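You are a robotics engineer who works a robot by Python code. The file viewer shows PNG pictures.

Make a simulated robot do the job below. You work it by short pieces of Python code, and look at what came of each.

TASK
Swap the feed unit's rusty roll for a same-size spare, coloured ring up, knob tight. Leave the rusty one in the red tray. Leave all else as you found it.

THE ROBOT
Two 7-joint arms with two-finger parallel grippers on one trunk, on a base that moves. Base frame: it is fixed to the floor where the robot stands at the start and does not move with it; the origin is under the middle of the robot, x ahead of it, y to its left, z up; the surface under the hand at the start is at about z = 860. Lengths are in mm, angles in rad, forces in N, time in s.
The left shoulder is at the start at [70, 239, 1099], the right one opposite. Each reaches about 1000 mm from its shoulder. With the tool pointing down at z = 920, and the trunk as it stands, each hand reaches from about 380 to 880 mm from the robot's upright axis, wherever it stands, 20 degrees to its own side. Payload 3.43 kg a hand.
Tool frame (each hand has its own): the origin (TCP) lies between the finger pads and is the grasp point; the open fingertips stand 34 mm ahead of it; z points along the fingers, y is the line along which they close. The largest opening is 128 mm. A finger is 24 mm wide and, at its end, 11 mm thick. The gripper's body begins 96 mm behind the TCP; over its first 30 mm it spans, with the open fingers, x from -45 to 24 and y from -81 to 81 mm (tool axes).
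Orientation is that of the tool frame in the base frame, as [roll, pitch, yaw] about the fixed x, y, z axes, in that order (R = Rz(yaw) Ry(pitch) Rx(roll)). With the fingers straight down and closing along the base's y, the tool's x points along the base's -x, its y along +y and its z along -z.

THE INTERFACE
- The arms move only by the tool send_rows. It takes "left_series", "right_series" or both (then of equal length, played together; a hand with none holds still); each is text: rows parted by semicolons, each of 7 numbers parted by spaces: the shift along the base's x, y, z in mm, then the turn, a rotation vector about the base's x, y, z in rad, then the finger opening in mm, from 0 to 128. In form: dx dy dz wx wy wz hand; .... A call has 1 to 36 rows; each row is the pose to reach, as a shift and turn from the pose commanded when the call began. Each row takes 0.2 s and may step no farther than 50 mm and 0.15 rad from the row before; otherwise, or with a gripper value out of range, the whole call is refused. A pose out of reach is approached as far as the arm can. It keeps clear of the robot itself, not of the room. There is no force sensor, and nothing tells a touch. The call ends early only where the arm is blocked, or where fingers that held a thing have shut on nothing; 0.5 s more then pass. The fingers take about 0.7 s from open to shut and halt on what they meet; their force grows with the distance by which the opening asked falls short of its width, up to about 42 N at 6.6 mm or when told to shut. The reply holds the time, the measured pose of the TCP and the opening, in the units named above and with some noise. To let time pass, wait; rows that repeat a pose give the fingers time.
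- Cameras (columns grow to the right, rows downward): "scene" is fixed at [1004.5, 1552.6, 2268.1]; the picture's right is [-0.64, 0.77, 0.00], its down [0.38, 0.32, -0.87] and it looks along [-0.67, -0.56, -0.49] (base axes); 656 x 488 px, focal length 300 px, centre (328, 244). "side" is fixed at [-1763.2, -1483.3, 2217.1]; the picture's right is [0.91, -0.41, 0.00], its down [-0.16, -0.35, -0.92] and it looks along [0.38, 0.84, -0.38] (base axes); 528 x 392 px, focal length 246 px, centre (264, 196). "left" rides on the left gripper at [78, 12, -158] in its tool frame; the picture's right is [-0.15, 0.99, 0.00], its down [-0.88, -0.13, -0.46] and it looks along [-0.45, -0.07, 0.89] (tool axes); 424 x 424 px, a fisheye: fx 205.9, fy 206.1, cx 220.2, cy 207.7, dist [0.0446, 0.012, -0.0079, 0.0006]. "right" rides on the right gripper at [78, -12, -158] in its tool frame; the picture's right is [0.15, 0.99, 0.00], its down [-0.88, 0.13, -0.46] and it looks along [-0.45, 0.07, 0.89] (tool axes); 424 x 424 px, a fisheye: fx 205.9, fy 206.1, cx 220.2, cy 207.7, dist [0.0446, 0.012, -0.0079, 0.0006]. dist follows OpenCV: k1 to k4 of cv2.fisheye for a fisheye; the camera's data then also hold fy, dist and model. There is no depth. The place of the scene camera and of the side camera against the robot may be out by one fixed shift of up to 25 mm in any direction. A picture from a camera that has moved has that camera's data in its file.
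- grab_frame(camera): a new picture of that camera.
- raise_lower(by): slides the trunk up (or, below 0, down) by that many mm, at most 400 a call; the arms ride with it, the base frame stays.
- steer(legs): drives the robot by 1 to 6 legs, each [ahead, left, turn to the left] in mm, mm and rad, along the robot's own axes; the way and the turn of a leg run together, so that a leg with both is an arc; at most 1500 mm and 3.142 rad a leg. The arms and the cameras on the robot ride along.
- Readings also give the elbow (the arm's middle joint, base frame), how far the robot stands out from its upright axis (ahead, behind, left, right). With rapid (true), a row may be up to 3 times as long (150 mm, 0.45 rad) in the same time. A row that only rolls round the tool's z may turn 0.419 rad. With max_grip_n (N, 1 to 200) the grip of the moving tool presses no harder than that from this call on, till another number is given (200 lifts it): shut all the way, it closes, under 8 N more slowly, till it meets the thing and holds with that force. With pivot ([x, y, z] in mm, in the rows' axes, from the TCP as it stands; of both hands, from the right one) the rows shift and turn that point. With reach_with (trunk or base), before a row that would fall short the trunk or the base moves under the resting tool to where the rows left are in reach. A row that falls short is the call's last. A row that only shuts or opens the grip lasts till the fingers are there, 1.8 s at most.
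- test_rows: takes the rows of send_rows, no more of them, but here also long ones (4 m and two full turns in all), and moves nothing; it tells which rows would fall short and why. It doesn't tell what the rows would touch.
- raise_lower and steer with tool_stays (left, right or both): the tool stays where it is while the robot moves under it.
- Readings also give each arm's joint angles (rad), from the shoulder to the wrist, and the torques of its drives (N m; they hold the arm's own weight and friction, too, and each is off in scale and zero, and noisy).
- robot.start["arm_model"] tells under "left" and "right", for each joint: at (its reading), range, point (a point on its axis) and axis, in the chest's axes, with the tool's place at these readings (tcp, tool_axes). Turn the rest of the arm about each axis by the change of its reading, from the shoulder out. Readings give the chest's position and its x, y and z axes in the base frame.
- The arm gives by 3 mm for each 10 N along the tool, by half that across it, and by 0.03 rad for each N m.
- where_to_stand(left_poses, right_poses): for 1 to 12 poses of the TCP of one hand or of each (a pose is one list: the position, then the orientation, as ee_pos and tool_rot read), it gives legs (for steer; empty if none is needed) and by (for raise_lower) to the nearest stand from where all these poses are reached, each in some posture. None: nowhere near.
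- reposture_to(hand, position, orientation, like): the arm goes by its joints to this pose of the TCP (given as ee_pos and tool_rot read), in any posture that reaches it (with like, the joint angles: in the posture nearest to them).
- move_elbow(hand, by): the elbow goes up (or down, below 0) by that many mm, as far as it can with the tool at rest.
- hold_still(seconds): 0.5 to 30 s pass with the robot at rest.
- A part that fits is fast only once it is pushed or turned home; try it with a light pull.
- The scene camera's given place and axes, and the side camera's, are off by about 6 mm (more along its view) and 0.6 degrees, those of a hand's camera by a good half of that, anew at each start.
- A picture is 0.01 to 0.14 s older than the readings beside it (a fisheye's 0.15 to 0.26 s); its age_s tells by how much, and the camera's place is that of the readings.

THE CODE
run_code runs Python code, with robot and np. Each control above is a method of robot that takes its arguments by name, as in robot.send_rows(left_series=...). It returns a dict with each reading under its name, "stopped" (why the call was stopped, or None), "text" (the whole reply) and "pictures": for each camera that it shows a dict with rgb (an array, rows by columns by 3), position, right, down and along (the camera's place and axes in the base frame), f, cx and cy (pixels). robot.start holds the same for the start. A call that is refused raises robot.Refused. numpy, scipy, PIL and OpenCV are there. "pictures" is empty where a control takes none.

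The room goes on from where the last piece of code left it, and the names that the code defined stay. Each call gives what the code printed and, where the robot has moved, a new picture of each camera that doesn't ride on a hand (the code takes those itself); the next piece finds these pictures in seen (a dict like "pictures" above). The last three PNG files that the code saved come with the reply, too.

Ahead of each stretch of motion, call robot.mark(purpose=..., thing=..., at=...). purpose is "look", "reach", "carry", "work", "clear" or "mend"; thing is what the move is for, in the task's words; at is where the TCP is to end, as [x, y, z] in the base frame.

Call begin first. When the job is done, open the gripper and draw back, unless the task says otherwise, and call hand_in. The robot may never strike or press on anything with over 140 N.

Request:
begin()

```text
The code runs in /workdir/runs/start0.
clock: 0.0
left_ee_pos: [522.4, 18.7, 1164.8]
left_tool_rot: [3.139, -0.002, -3.141]
left_opening: 127.6
left_joint angles: [1.904, 0.25, -1.182, 1.599, -1.201, 2.009, -1.646]
left_joint torques: [22.39, 2.19, 5.97, -2.57, -0.06, 0.27, 0.28]
left_elbow: [465.2, 315.4, 1247.5]
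right_ee_pos: [423.2, -428.1, 1140.3]
right_tool_rot: [3.14, -0.002, -3.141]
right_opening: 128.1
right_joint angles: [-0.11, 2.149, 0.475, 1.965, -0.915, 1.621, -2.557]
right_joint torques: [9.34, 17.0, 8.65, -5.35, 0.24, -0.16, 0.06]
right_elbow: [128.1, -588.8, 1341.3]
trunk travel left (down, up): [-580.0, 360.0]
robot x, y, heading: [1.3, 0.7, -0.003]
stands out: [575.0, 299.0, 391.0, 680.0]
chest position: [3.2, -1.1, 1098.2]
chest axes: [[1.0, 0.0, -0.0033], [0.0, 1.0, 0.0015], [0.0033, -0.0015, 1.0]]
at 0 s; pictures: scene, side
```

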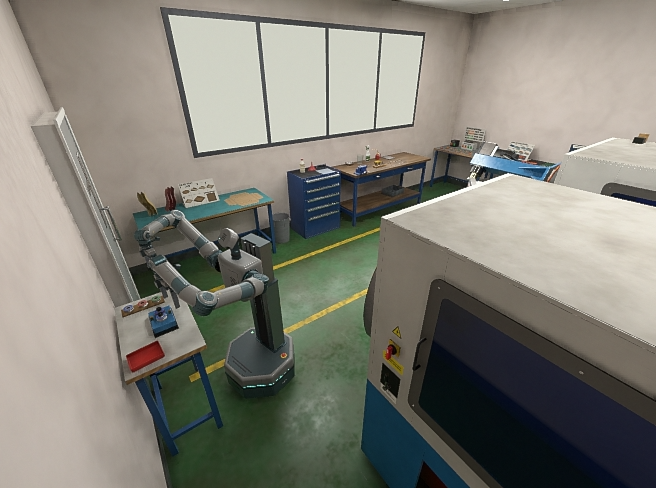

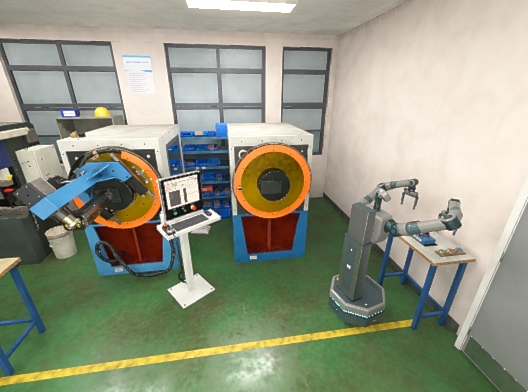

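```python
from PIL import Image
import cv2, json
def save(p,name,scale=2,crop=None):
    im=Image.fromarray(p['rgb'] if isinstance(p,dict) else p)
    if crop: im=im.crop(crop)
    im=im.resize((int(im.width*scale),int(im.height*scale)),Image.LANCZOS); im.save(name)
L0=robot.grab_frame(camera='left'); R0=robot.grab_frame(camera='right')
print(L0['text']); print({k:v for k,v in L0['pictures']['left'].items() if k!='rgb'})
L0=L0['pictures']['left'];R0=R0['pictures']['right']
save(L0,'l.png',2.4);save(R0,'r.png',2.4)
save(robot.start['pictures']['scene'],'s.png',6,(100,270,230,400))
print(robot.start.keys()); print(robot.start['arm_model'])
```

```text
taken
{'position': array([ 443.9,   30.4, 1322.4]), 'right': array([1.475e-01, 9.890e-01, 2.000e-04]), 'down': array([ 0.8817, -0.1316,  0.4531]), 'along': array([ 0.4482, -0.0666, -0.8915]), 'f': 205.9, 'cx': 220.2, 'cy': 207.7, 'fy': 206.1, 'dist': array([ 0.0446,  0.012 , -0.0079,  0.0006]), 'model': 'fisheye', 'age_s': 0.172}
dict_keys(['stopped', 'text', 'clock', 'left_ee_pos', 'left_tool_rot', 'left_opening', 'left_joint angles', 'left_joint torques', 'left_elbow', 'right_ee_pos', 'right_tool_rot', 'right_opening', 'right_joint angles', 'right_joint torques', 'right_elbow', 'trunk travel left (down, up)', 'robot x, y, heading', 'stands out', 'chest position', 'chest axes', 'pictures', 'arm_model'])
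{'left': {'at': [1.90433, 0.25045, -1.18072, 1.59855, -1.20114, 2.00957, -1.6455], 'range': [[-1.15192, 2.96706], [-0.40143, 2.56563], [-2.56563, 2.56563], [0.03491, 2.51327], [-2.86234, 2.86234], [-2.00713, 2.00713], [-3.00197, 3.00197]], 'point': [[66.3, 165.0, 0.3], [66.3, 241.1, 0.2], [183.8, 273.0, 41.3], [461.0, 318.2, 151.5], [497.9, 228.4, 208.3], [512.9, 22.0, 306.0], [513.2, 21.8, 251.0]], 'axis': [[0.0, -1.0, 0.0015], [-0.3305, 0.0014, 0.9438], [-0.9144, -0.2483, -0.3198], [0.3946, -0.3696, -0.8412], [-0.0653, 0.9019, -0.4269], [0.9972, 0.0747, 0.0054], [-0.0056, 0.002, 1.0]], 'slides': [False, False, False, False, False, False, False], 'tcp': [514.2, 21.5, 70.0], 'tool_axes': [[-1.0, -0.0001, -0.0056], [-0.0001, 1.0, -0.002], [0.0056, -0.002, -1.0]]}, 'right': {'at': [-0.10943, 2.14867, 0.47403, 1.96542, -0.91473, 1.62141, -2.55638], 'range': [[-1.15192, 2.96706], [-0.40143, 2.56563], [-2.56563, 2.56563], [0.03491, 2.51327], [-2.86234, 2.86234], [-2.00713, 2.00713], [-3.00197, 3.00197]], 'point': [[66.3, -161.6, 0.8], [66.3, -237.8, 0.9], [73.8, -345.3, 70.9], [121.3, -588.1, 243.5], [224.3, -550.7, 269.3], [414.7, -424.3, 281.8], [415.0, -424.4, 226.8]], 'axis': [[0.0, -1.0, 0.0015], [-0.9944, 0.0002, 0.106], [0.0579, -0.8368, 0.5444], [-0.375, 0.4872, 0.7887], [0.8319, 0.5523, 0.0543], [-0.5529, 0.8332, -0.0042], [0.0054, -0.0014, -1.0]], 'slides': [False, False, False, False, False, False, False], 'tcp': [416.0, -424.6, 45.8], 'tool_axes': [[-1.0, -0.0006, -0.0054], [-0.0006, 1.0, -0.0014], [0.0054, -0.0014, -1.0]]}}
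at 0 s; pictures: l.png, r.png, s.png
```

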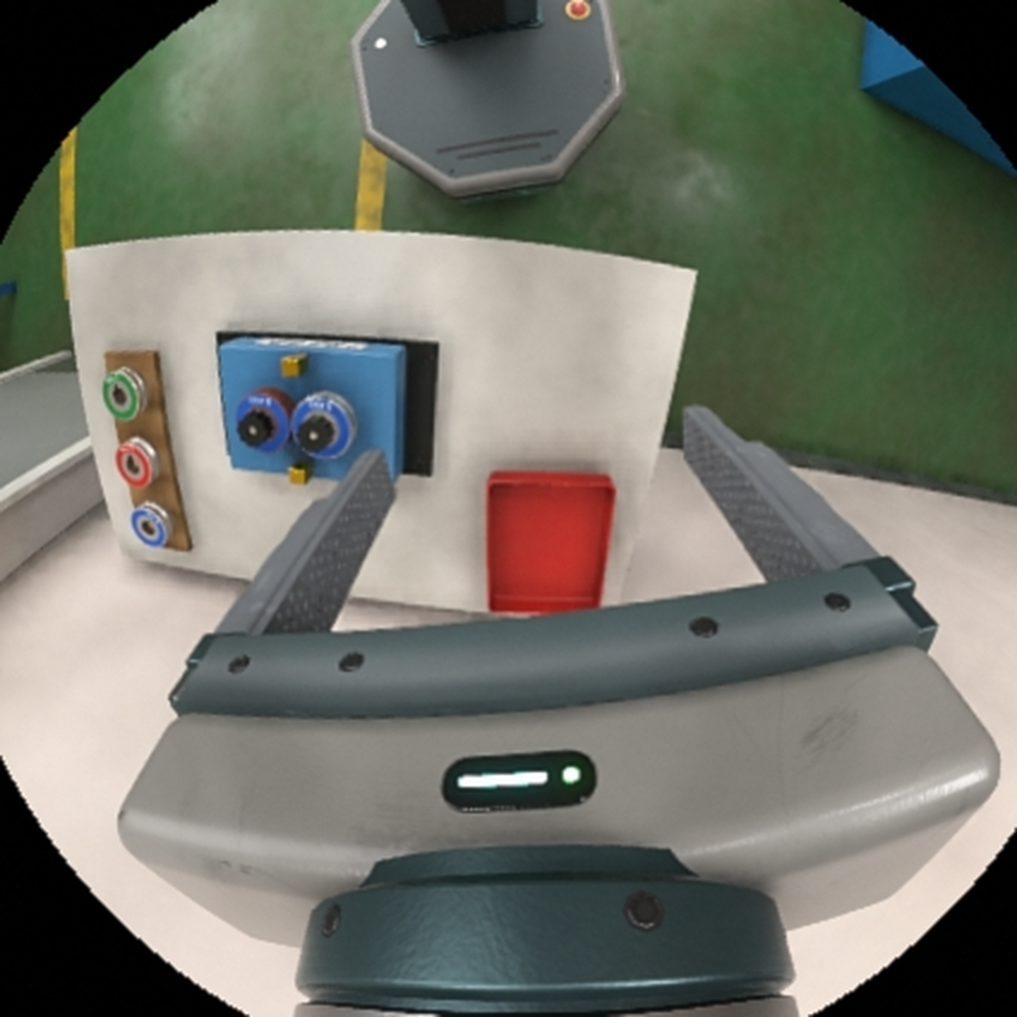

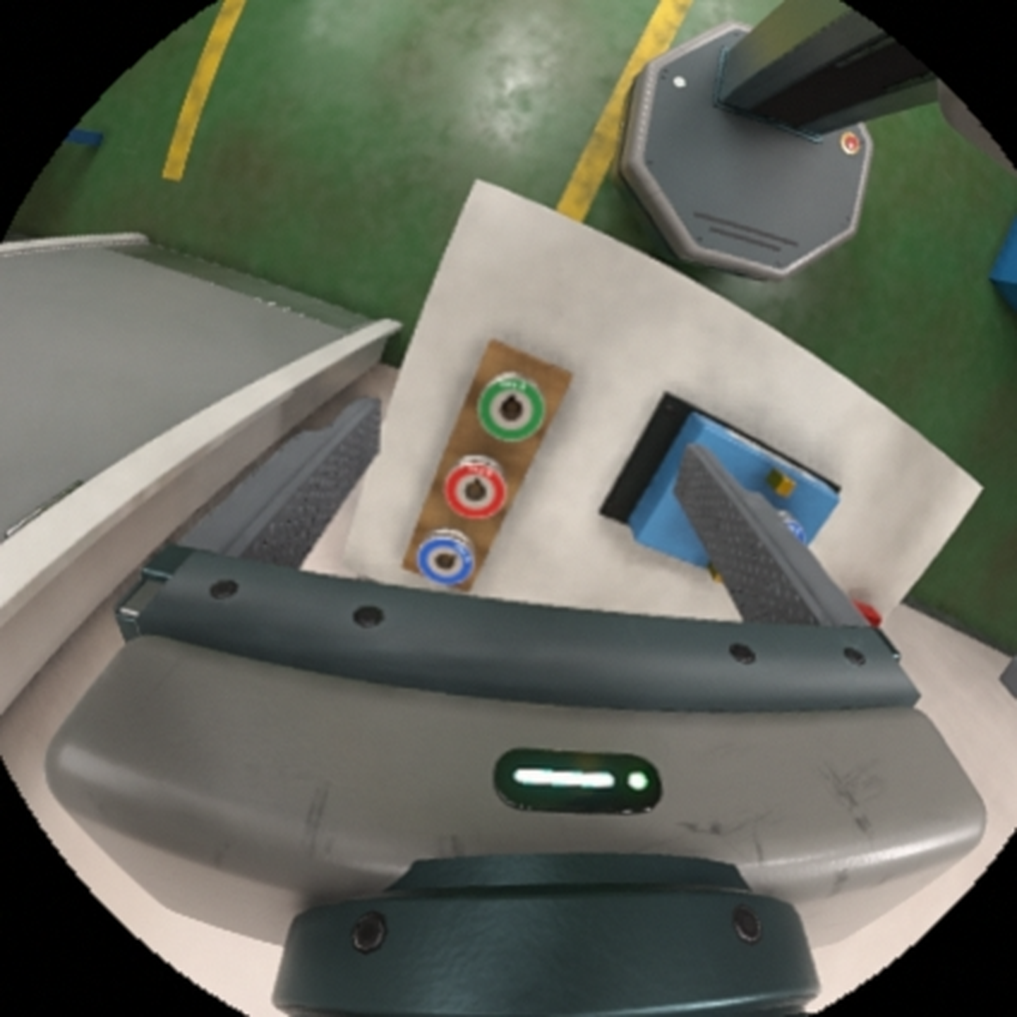

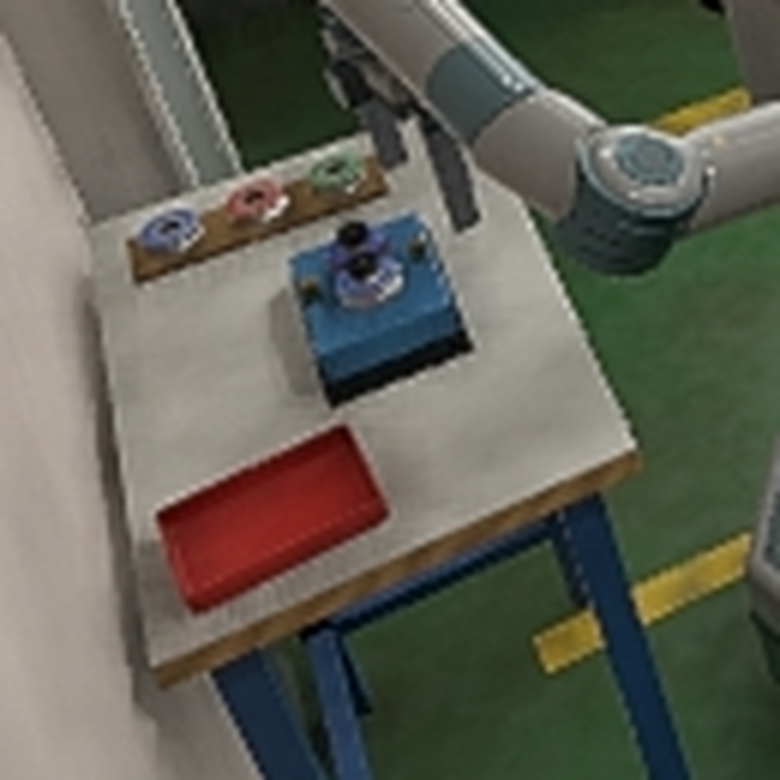

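```python
def Rc(p): return np.array([p['right'],p['down'],p['along']],float)
def proj(p,P):
    P=np.asarray(P,float); q=(P-np.array(p['position']))@Rc(p).T
    if p.get('model')=='fisheye':
        r=np.hypot(q[...,0],q[...,1]); th=np.arctan2(r,q[...,2]); k=p['dist']
        td=th*(1+k[0]*th**2+k[1]*th**4+k[2]*th**6+k[3]*th**8)
        s=td/np.maximum(r,1e-9)
        return np.stack([p['cx']+p['f']*q[...,0]*s,p['cy']+p['fy']*q[...,1]*s],-1)
    return np.stack([p['cx']+p['f']*q[...,0]/q[...,2],p['cy']+p['f']*q[...,1]/q[...,2]],-1)
def ray(p,u,v):
    if p.get('model')=='fisheye':
        x=(u-p['cx'])/p['f']; y=(v-p['cy'])/p['fy']; td=np.hypot(x,y); k=p['dist']; th=td
        for i in range(30): th=td/(1+k[0]*th**2+k[1]*th**4+k[2]*th**6+k[3]*th**8)
        d=np.array([x/td*np.sin(th),y/td*np.sin(th),np.cos(th)])
    else:
        d=np.array([(u-p['cx'])/p['f'],(v-p['cy'])/p['f'],1.]); d/=np.linalg.norm(d)
    return np.array(p['position'],float),d@Rc(p)
def onz(p,u,v,z):
    o,d=ray(p,u,v); return o+d*(z-o[2])/d[2]
def tri(obs):
    A=np.zeros((3,3));b=np.zeros(3);rs=[ray(*o) for o in obs]
    for o,d in rs:
        M=np.eye(3)-np.outer(d,d);A+=M;b+=M@o
    P=np.linalg.solve(A,b)
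    return P,[round(float(np.linalg.norm(np.cross(P-o,d))),2) for o,d in rs]
from PIL import ImageDraw
def ortho(p,cx,cy,z,half,name=None,N=900,grid=10):
    # up = +x, left = +y
    s=2*half/N; jj,ii=np.meshgrid(np.arange(N),np.arange(N))
    X=cx+half-(ii+.5)*s; Y=cy+half-(jj+.5)*s
    uv=proj(p,np.stack([X,Y,np.full_like(X,z)],-1)).astype(np.float32)
    im=cv2.remap(p['rgb'],uv[...,0],uv[...,1],cv2.INTER_CUBIC)
    I=Image.fromarray(im); d=ImageDraw.Draw(I)
    if grid:
        for x in np.arange(np.ceil((cx-half)/grid)*grid,cx+half,grid):
            i=(cx+half-x)/s; d.line([(0,i),(12,i)],fill='yellow'); d.text((14,i-5),str(int(x)),fill='yellow')
            for y in np.arange(np.ceil((cy-half)/grid)*grid,cy+half,grid):
                j=(cy+half-y)/s; d.ellipse([j-1,i-1,j+1,i+1],fill='yellow')
        for y in np.arange(np.ceil((cy-half)/grid)*grid,cy+half,grid):
            j=(cy+half-y)/s; d.line([(j,0),(j,12)],fill='yellow'); d.text((j-10,14),str(int(y)),fill='yellow')
    if name: I.save(name)
    return I
S0=robot.start['pictures']['scene']
for nm,a,b in [('green',(120,395),(511,408)),('red',(133,463),(475,489)),('blue',(148,526),(445,561)),('plate corner',(218,331),(665,392)),('gold',(291,366),(783,485))]:
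    print(nm,tri([(L0,a[0]/2.4-.5,a[1]/2.4-.5),(R0,b[0]/2.4-.5,b[1]/2.4-.5)]))
save(L0,'l.png',8,(80,125,200,215))
save(R0,'r.png',8,(150,135,260,255))
ortho(L0,600,-150,900,300,'o.png',grid=50)
```

```text
green (array([ 469.06334773, -435.30963897,  883.54709042]), [1.29, 1.29])
red (array([ 550.57223373, -458.08064015,  883.13764004]), [2.48, 2.48])
blue (array([ 633.89133823, -480.46318544,  884.68983864]), [3.61, 3.61])
plate corner (array([ 438.8213124 , -295.0595889 ,  855.39440582]), [1.31, 1.31])
gold (array([ 486.7220546 , -183.90037356,  924.26481305]), [0.7, 0.7])
at 0 s; pictures: l.png, r.png, o.png
```

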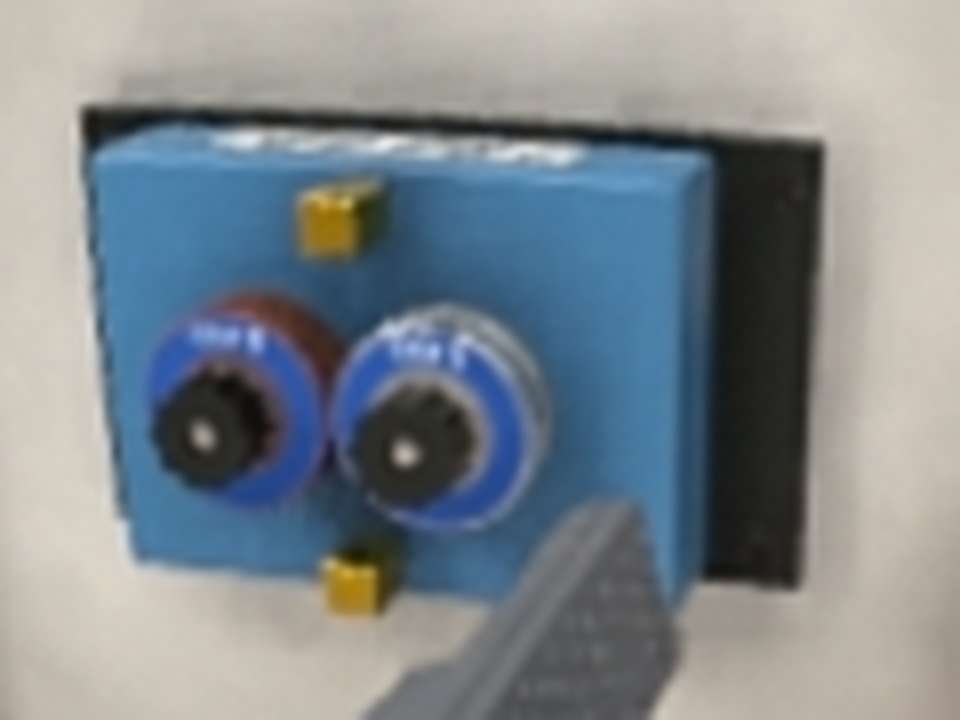

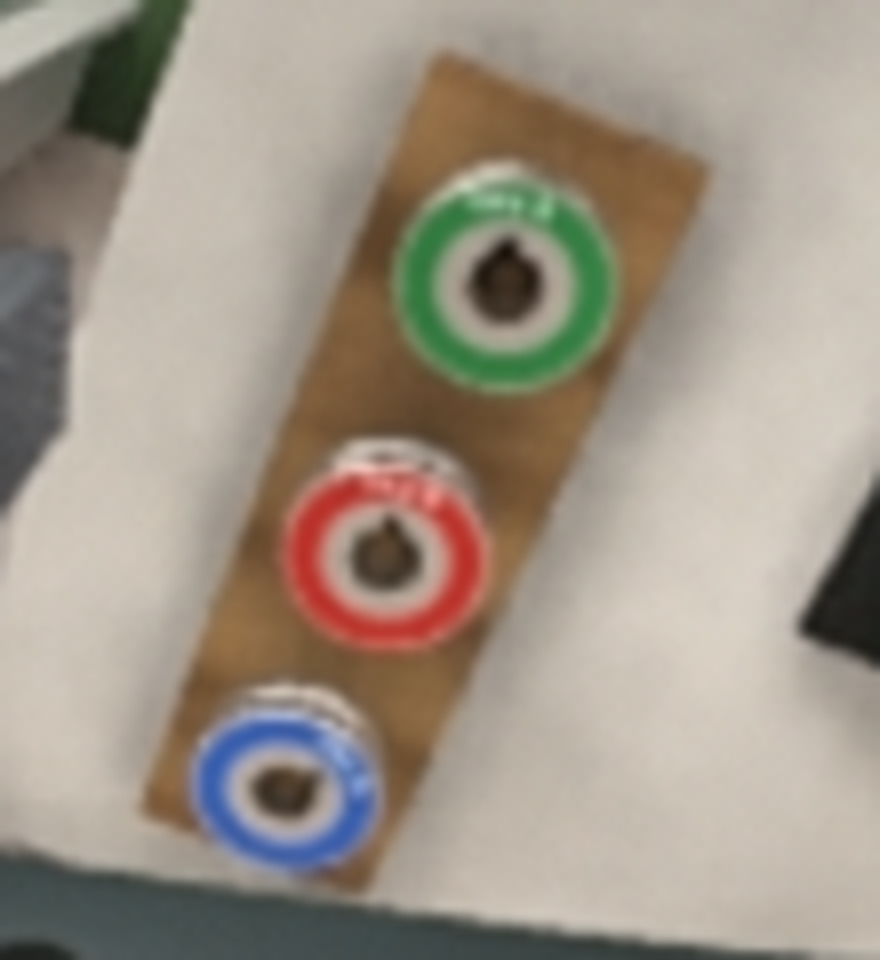

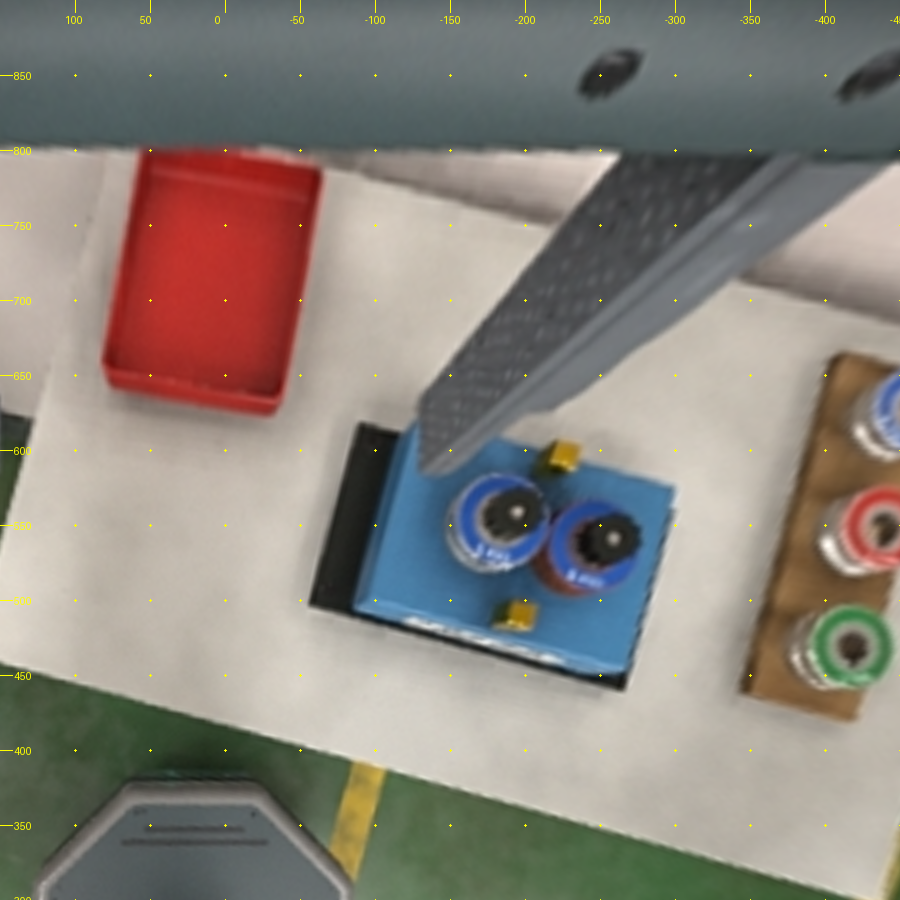

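```python
from scipy.spatial.transform import Rotation as Rot
np.set_printoptions(precision=3,suppress=True,linewidth=150)
print(tri([(L0,104.9,178.9),(S0,158.2,308.2)]))
for z in (940,950,960,970): print(onz(L0,104.9,178.9,z),onz(L0,130.1,181.2,z))
RD=np.diag([-1.,1,-1])
def Ry(yaw): return Rot.from_rotvec([0,0,yaw]).as_matrix()@RD
def rpy(R): return Rot.from_matrix(R).as_euler('xyz')
def Rm(e): return Rot.from_euler('xyz',e).as_matrix()
last=robot.start
cmd={h:dict(p=np.array(last[h+'_ee_pos'],float),yaw=0.,o=128.) for h in ('left','right')}
def show(r):
    for h in ('left','right'):
        R=Rm(r[h+'_tool_rot']); 
        print(h,np.array(r[h+'_ee_pos']),'yaw %.3f'%np.arctan2(-R[0,1],R[1,1]),'zax',R[:,2],'open',r[h+'_opening'],'\n   q',r[h+'_joint angles'],'\n   tq',r[h+'_joint torques'],'elbow',r[h+'_elbow'])
    print('clock',r['clock'],'stopped',r['stopped'],'chest',r['chest position'])
def fmt(rows): return '; '.join(' '.join('%.4f'%v for v in r) for r in rows)
def test(h,poses):
    c=cmd[h]; rows=[list(np.array(p[:3])-c['p'])+[0,0,p[3]-c['yaw'],80] for p in poses]
    print(robot.test_rows(**{h+'_series':fmt(rows)})['text'])
test('left',[(525,-220,1060,-.6),(525,-220,980,-1.0),(525,-220,980,0),(525,-220,980,1.5),(525,-220,980,3),(525,-220,980,4),(525,-220,980,4.5)])
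test('right',[(525,-220,1060,1.3),(525,-220,950,1.3),(525,-220,1050,1.3),(700,10,1000,1.3),(700,10,905,1.3),(634,-480,1000,1.3),(634,-480,905,1.3)])
```

```text
(array([ 552.612, -264.484,  918.376]), [20.34, 20.34])
[ 531.556 -231.695  940.   ] [ 547.728 -173.737  940.   ]
[ 529.264 -224.841  950.   ] [ 545.013 -168.398  950.   ]
[ 526.972 -217.987  960.   ] [ 542.297 -163.06   960.   ]
[ 524.679 -211.133  970.   ] [ 539.582 -157.722  970.   ]
every row is in reach
right hand would fall short: row 1, 2, 3, 4, 5, 6, 7 (row 1: joint 1, 7 at its end (1 is at the shoulder); short by 49.0 mm and 0.262 rad; another posture of the arm reaches the last pose; with reach_with the robot looks for a place from which the rows are in reach)
at 0 s; pictures: scene, side
```

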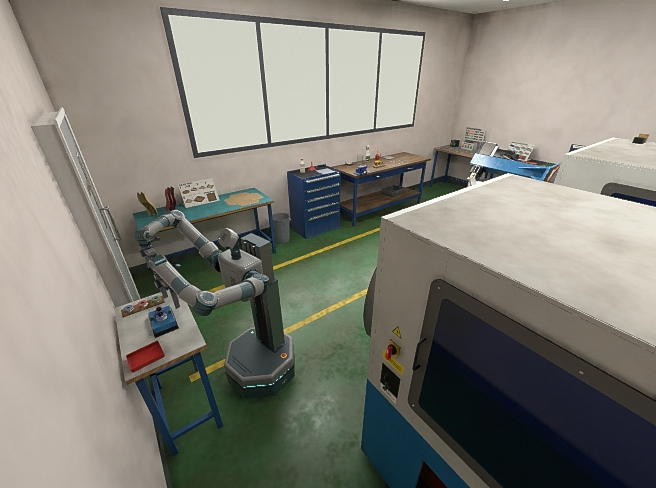

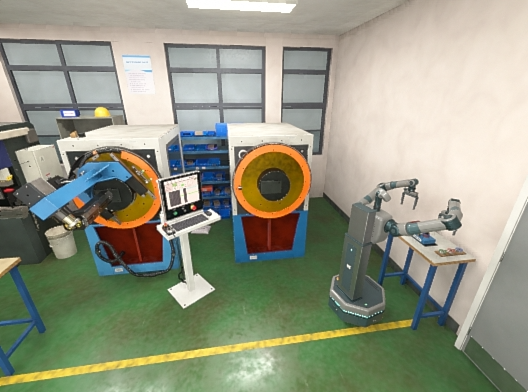

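```python
test('right',[(525,-220,1060,-1.84),(525,-220,950,-1.84),(525,-220,1050,-1.84),(700,-10,1000,-1.84),(700,-10,905,-1.84),(634,-480,1000,-1.84),(634,-480,905,-1.84)])
def path(h,wps,v=40.,w=.13,n=None,ease=True,opens=None):
    """wps: list of (x,y,z,yaw,open) -> list of absolute rows, smooth along the polyline"""
    c=cmd[h]; P=np.array([list(c['p'])+[c['yaw'],c['o']]]+[list(x) for x in wps],float)
    d=np.diff(P,axis=0); seg=np.maximum(np.maximum(np.linalg.norm(d[:,:3],axis=1)/v,np.abs(d[:,3])/w),1e-3)
    s=np.r_[0,np.cumsum(seg)]; T=s[-1]
    if n is None: n=int(np.ceil(T+(1 if ease and T>1.5 else 0)-1e-6)); n=max(n,1)
    wt=np.ones(n)
    if ease and n>=3 and n-1>=T-1e-6: wt[0]=wt[-1]=.5
    t=np.cumsum(wt)/wt.sum()*T
    return np.stack([np.interp(t,s,P[:,k]) for k in range(5)],1)
log=[]
def play(quiet=False,**kw):
    global last
    args={k:v for k,v in kw.items() if k not in('left','right')}
    for h in('left','right'):
        if h in kw:
            c=cmd[h]; args[h+'_series']=fmt([list(r[:3]-c['p'])+[0,0,r[3]-c['yaw'],r[4]] for r in np.array(kw[h],float)])
    r=robot.send_rows(**args); last=r; log.append(r)
    for h in('left','right'):
        if h in kw:
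            e=np.array(kw[h],float)[-1]; cmd[h]=dict(p=e[:3].copy(),yaw=float(e[3]),o=float(e[4]))
    if r['stopped']: print('STOPPED',r['text'])
    if not quiet: show(r)
    return r
pics={}
def grab(h,name):
    p=robot.grab_frame(camera=h)['pictures'][h]; p['ee']=np.array(last[h+'_ee_pos']); p['rot']=np.array(last[h+'_tool_rot']); p['cmd']=dict(cmd[h]); p['open']=last[h+'_opening']; pics[name]=p; return p
robot.mark(purpose='reach',thing="rusty roll's knob",at=[525,-215,1055])
a=path('left',[(523,-120,1120,-.2,80),(525,-215,1055,-.4,56)])
b=path('right',[(*cmd['right']['p'],0,84)],n=len(a))
play(left=a,right=b)
L1=grab('left','L1');R1=grab('right','R1')
save(L1,'l.png',4,(100,80,340,300));save(R1,'r.png',7,(240,150,370,270))
```

```text
right hand would fall short: row 4, 5, 6 (row 4: joint 1, 2 at its end (1 is at the shoulder); short by 190.0 mm and 0.0 rad; another posture of the arm reaches the last pose; with reach_with the robot looks for a place from which the rows are in reach)
left [ 521.8 -214.1 1056.2] yaw -0.401 zax [-0.002  0.004 -1.   ] open 55.8 
   q [1.923, -0.213, -1.487, 1.227, -1.25, 1.691, -2.068] 
   tq [22.66, 7.24, 6.27, -2.52, 0.03, 0.25, 0.33] elbow [456.6, 117.1, 1246.1]
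right [ 421.5 -426.4 1140.5] yaw 0.001 zax [-0.005  0.002 -1.   ] open 83.5 
   q [-0.11, 2.152, 0.476, 1.967, -0.909, 1.623, -2.553] 
   tq [10.07, 16.78, 9.08, -5.54, 0.34, -0.13, 0.01] elbow [125.0, -588.0, 1344.3]
clock 3.0 stopped None chest [4.0, -3.7, 1099.7]
at 3 s; pictures: scene, side, l.png, r.png
```

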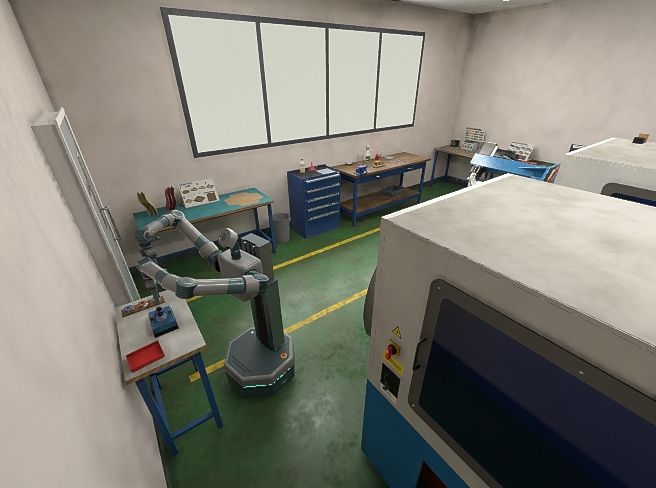

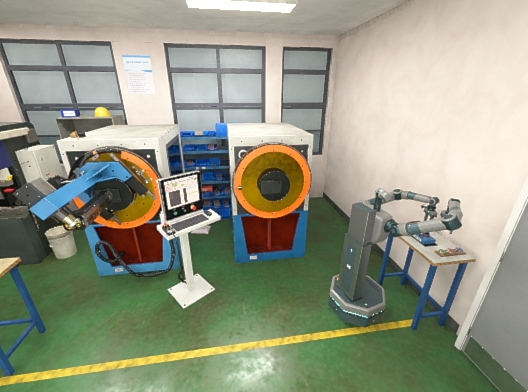

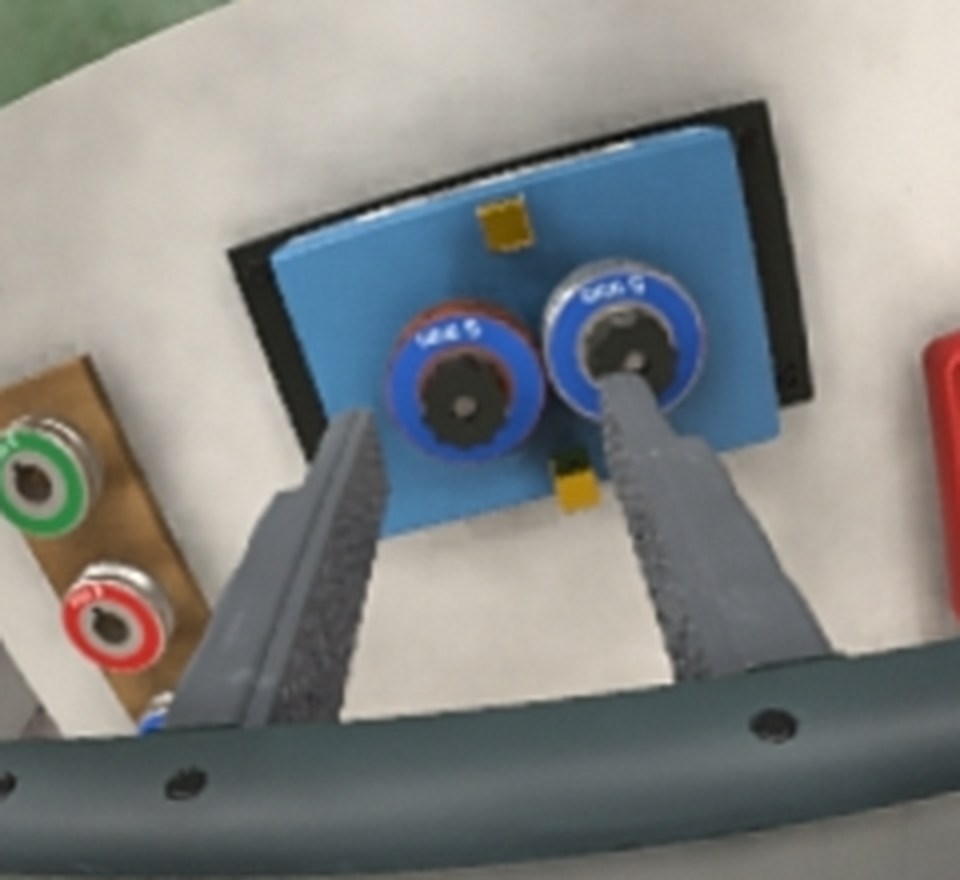

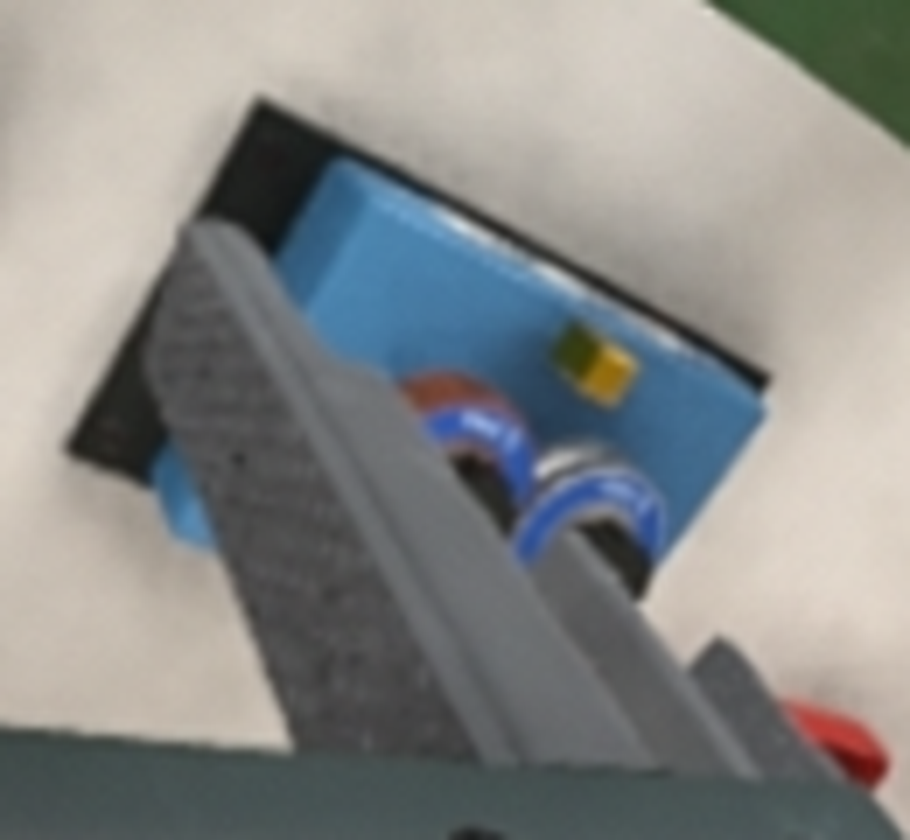

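```python
print(last['text'])
ps=[robot.grab_frame(camera='left')['pictures']['left'] for i in range(5)]
for p in ps: print(p['position'],p['along'],p['right'])
def c2(u,v,s,x0,y0): return (x0+u/s-.5,y0+v/s-.5)
print('knob',tri([(L0,104.9,178.9),(L1,*c2(465,405,4,100,80))]))
print('knob2',tri([(L0,130.1,181.2),(L1,*c2(635,360,4,100,80))]))
print('gold',tri([(L0,*c2(328,222,8,80,125)),(L1,*c2(506,226,4,100,80)),(R1,*c2(610,378,7,240,150))]))
print('gold2',tri([(L0,*c2(352,587,8,80,125)),(L1,*c2(578,492,4,100,80))]))
print('roll',tri([(L0,*c2(238,410,8,80,125)),(L1,*c2(467,387,4,100,80))]))
print('corner',tri([(L0,*c2(95,157,8,80,125)),(L1,*c2(272,260,4,100,80))]))
print('plate',tri([(L0,*c2(82,107,8,80,125)),(L1,*c2(229,251,4,100,80)),(R1,*c2(259,97,7,240,150))]))
ortho(L1,530,-205,940,80,'o.png');ortho(L0,530,-205,940,80,'o2.png')
```

```text
clock: 3.0
left_ee_pos: [521.8, -214.1, 1056.2]
left_tool_rot: [3.139, -0.003, 2.741]
left_opening: 55.8
left_joint angles: [1.923, -0.213, -1.487, 1.227, -1.25, 1.691, -2.068]
left_joint torques: [22.66, 7.24, 6.27, -2.52, 0.03, 0.25, 0.33]
left_elbow: [456.6, 117.1, 1246.1]
right_ee_pos: [421.5, -426.4, 1140.5]
right_tool_rot: [3.14, -0.005, -3.141]
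right_opening: 83.5
right_joint angles: [-0.11, 2.152, 0.476, 1.967, -0.909, 1.623, -2.553]
right_joint torques: [10.07, 16.78, 9.08, -5.54, 0.34, -0.13, 0.01]
right_elbow: [125.0, -588.0, 1344.3]
left joints allow a turn about the tool's z of: [0.873, -4.363]
right joints allow a turn about the tool's z of: [5.934, -0.524]
trunk travel left (down, up): [-580.0, 360.0]
robot x, y, heading: [1.3, 0.7, -0.003]
stands out: [570.0, 299.0, 308.0, 680.0]
chest position: [4.0, -3.7, 1099.7]
chest axes: [[1.0, 0.0, -0.0032], [0.0, 1.0, 0.0024], [0.0032, -0.0024, 1.0]]
[ 456.8 -172.7 1215.8] [ 0.387 -0.235 -0.892] [0.52  0.854 0.001]
[ 456.8 -172.7 1215.8] [ 0.387 -0.235 -0.892] [0.52  0.854 0.001]
[ 456.8 -172.7 1215.8] [ 0.387 -0.235 -0.892] [0.52  0.854 0.001]
[ 456.8 -172.7 1215.8] [ 0.387 -0.235 -0.892] [0.52  0.854 0.001]
[ 456.8 -172.7 1215.8] [ 0.387 -0.235 -0.892] [0.52  0.854 0.001]
knob (array([ 531.805, -226.211,  949.021]), [2.28, 2.28])
knob2 (array([ 547.045, -168.602,  950.802]), [2.19, 2.19])
gold (array([ 488.313, -182.684,  929.403]), [2.55, 3.5, 1.12])
gold2 (array([ 589.573, -211.245,  927.79 ]), [3.51, 3.51])
roll (array([ 531.725, -225.871,  929.559]), [2.47, 2.47])
corner (array([ 455.704, -270.67 ,  893.119]), [2.02, 2.02])
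plate (array([ 440.024, -295.274,  856.852]), [1.85, 3.41, 1.71])
at 3 s; pictures: o.png, o2.png
```

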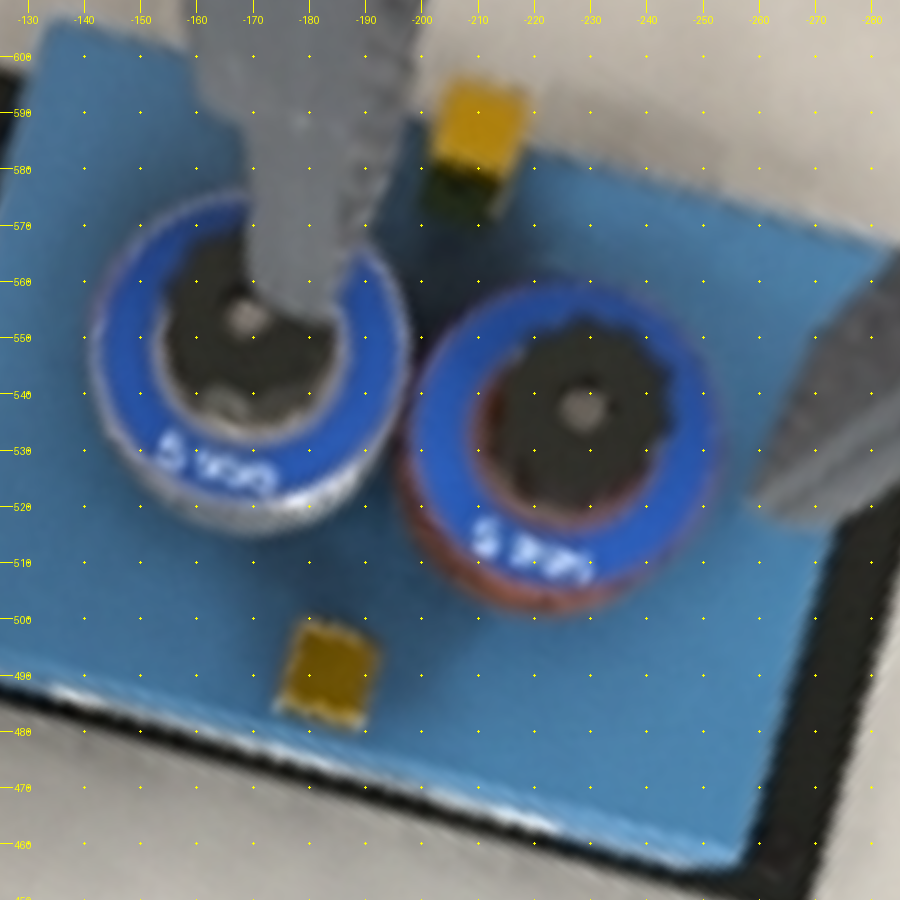

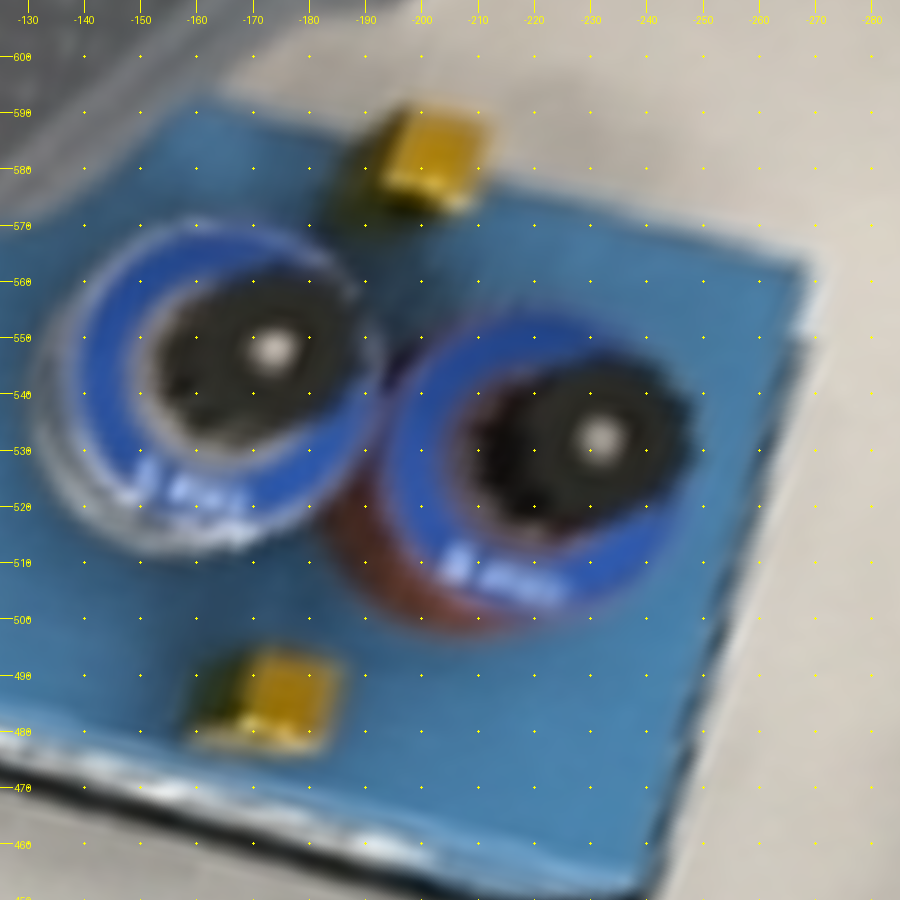

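```python
robot.mark(purpose='reach',thing="rusty roll's knob",at=[533,-226,1003])
play(left=path('left',[(533,-226,1003,-1.15,48)]))
print(last['left joints allow a turn about the tool\'s z of'])
def grab(h,name,n=4):
    ps=[robot.grab_frame(camera=h)['pictures'][h] for i in range(n+1)]
    p=ps[-1]; p['rgb']=np.mean([q['rgb'] for q in ps[1:]],0).round().astype(np.uint8)
    p['ee']=np.array(last[h+'_ee_pos']); p['rot']=np.array(last[h+'_tool_rot']); p['cmd']=dict(cmd[h]); p['open']=last[h+'_opening']; p['hand']=h; pics[name]=p; return p
L2=grab('left','L2')
save(L2,'l.png',7,(150,130,290,260)); ortho(L2,532,-226,950,45,'o.png');ortho(L2,532,-226,930,45,'o2.png')
```

```text
left [ 532.4 -225.4 1004.4] yaw -1.154 zax [-0.005  0.001 -1.   ] open 47.0 
   q [1.81, -0.236, -1.482, 1.223, -1.363, 1.676, -2.815] 
   tq [22.57, 5.57, 6.3, -1.97, -0.11, 0.2, 0.32] elbow [466.2, 109.0, 1197.1]
right [ 421.5 -426.3 1140.6] yaw 0.001 zax [-0.005  0.002 -1.   ] open 83.5 
   q [-0.11, 2.152, 0.476, 1.967, -0.909, 1.623, -2.553] 
   tq [8.88, 16.62, 8.42, -6.02, 0.27, -0.18, -0.03] elbow [125.0, -588.0, 1344.3]
clock 5.1 stopped None chest [4.1, -3.7, 1099.7]
[0.175, -5.411]
at 5 s; pictures: scene, side, l.png, o.png, o2.png
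```

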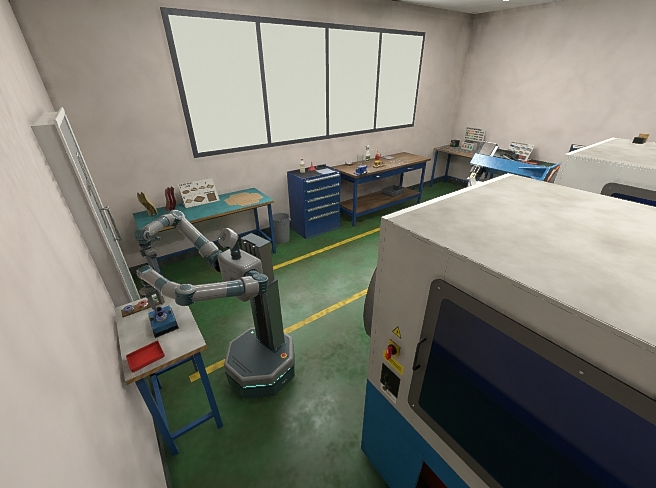

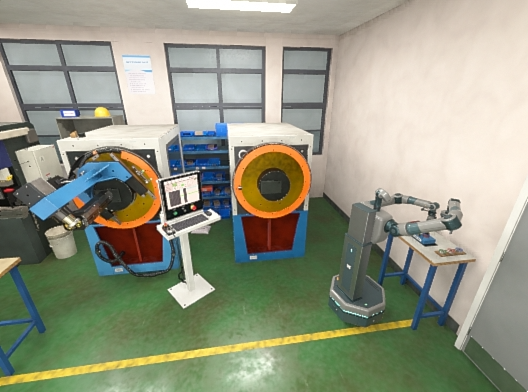

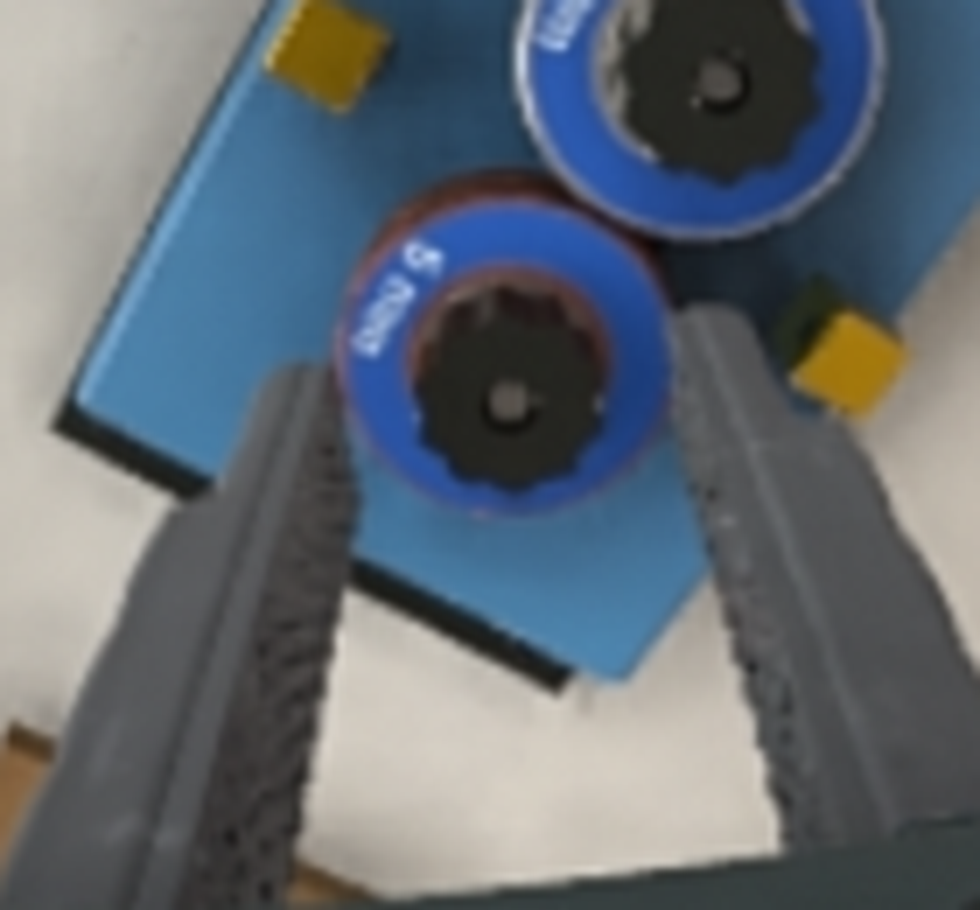

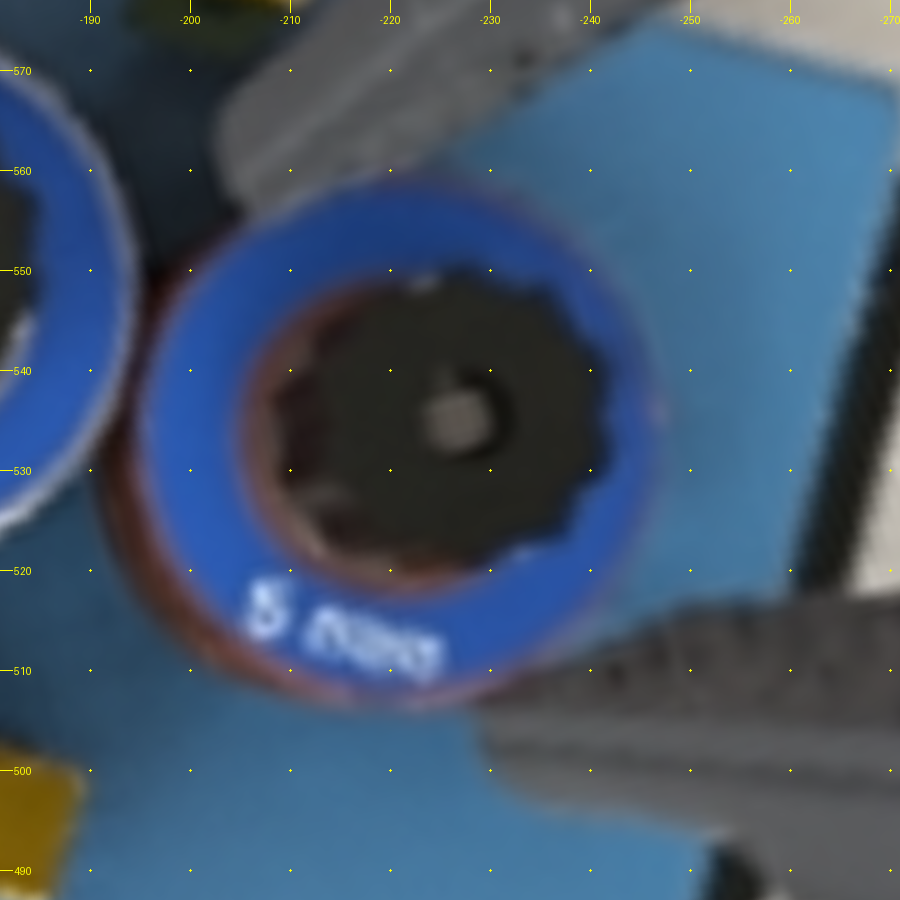

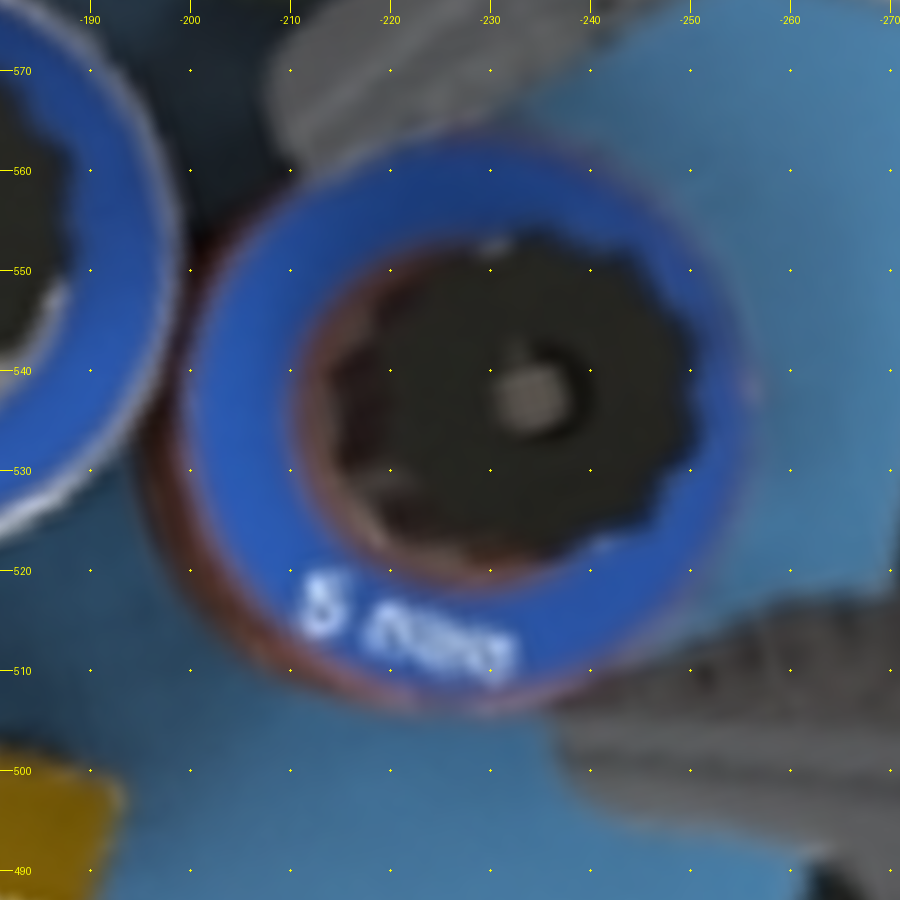

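```python
from scipy.optimize import least_squares
for p,h,r in((L0,'left',robot.start),(R0,'right',robot.start)):
    p['ee']=np.array(r[h+'_ee_pos']);p['rot']=np.array(r[h+'_tool_rot']);p['hand']=h;p['open']=r[h+'_opening']
pics['L0']=L0;pics['R0']=R0;L1['hand']='left';R1['hand']='right'
def overlay(p,pts,name,scale,crop,lines=()):
    im=Image.fromarray(p['rgb']).crop(crop); im=im.resize((im.width*scale,im.height*scale),Image.BICUBIC); d=ImageDraw.Draw(im)
    f=lambda P:tuple((proj(p,P)+.5-np.array(crop[:2]))*scale)
    for P in pts:
        u,v=f(P); d.ellipse([u-3,v-3,u+3,v+3],outline='yellow')
    for l in lines: d.line([f(P) for P in l],fill='lime')
    im.save(name)
def tool2b(p,q): return p['ee']+Rm(p['rot'])@np.array(q,float)
o=L2['open']/2
overlay(L2,[tool2b(L2,(0,0,z)) for z in(0,34,55,75)],'l.png',7,(150,110,290,250),[[tool2b(L2,q) for q in[(12,s*o,-30),(12,s*o,34),(-12,s*o,34),(-12,s*o,-30)]] for s in(1,-1)]+[[tool2b(L2,q) for q in[(12,s*o,34),(12,s*(o+11),34)]] for s in(1,-1)])
save(L2,'l2.png',2.4)
print('knob',tri([(L0,104.9,178.9),(L1,*c2(465,405,4,100,80)),(L2,*c2(508,402,7,150,130))]))
```

```text
knob (array([ 533.399, -227.625,  946.478]), [3.24, 1.56, 1.86])
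at 5 s; pictures: l.png, l2.png
```

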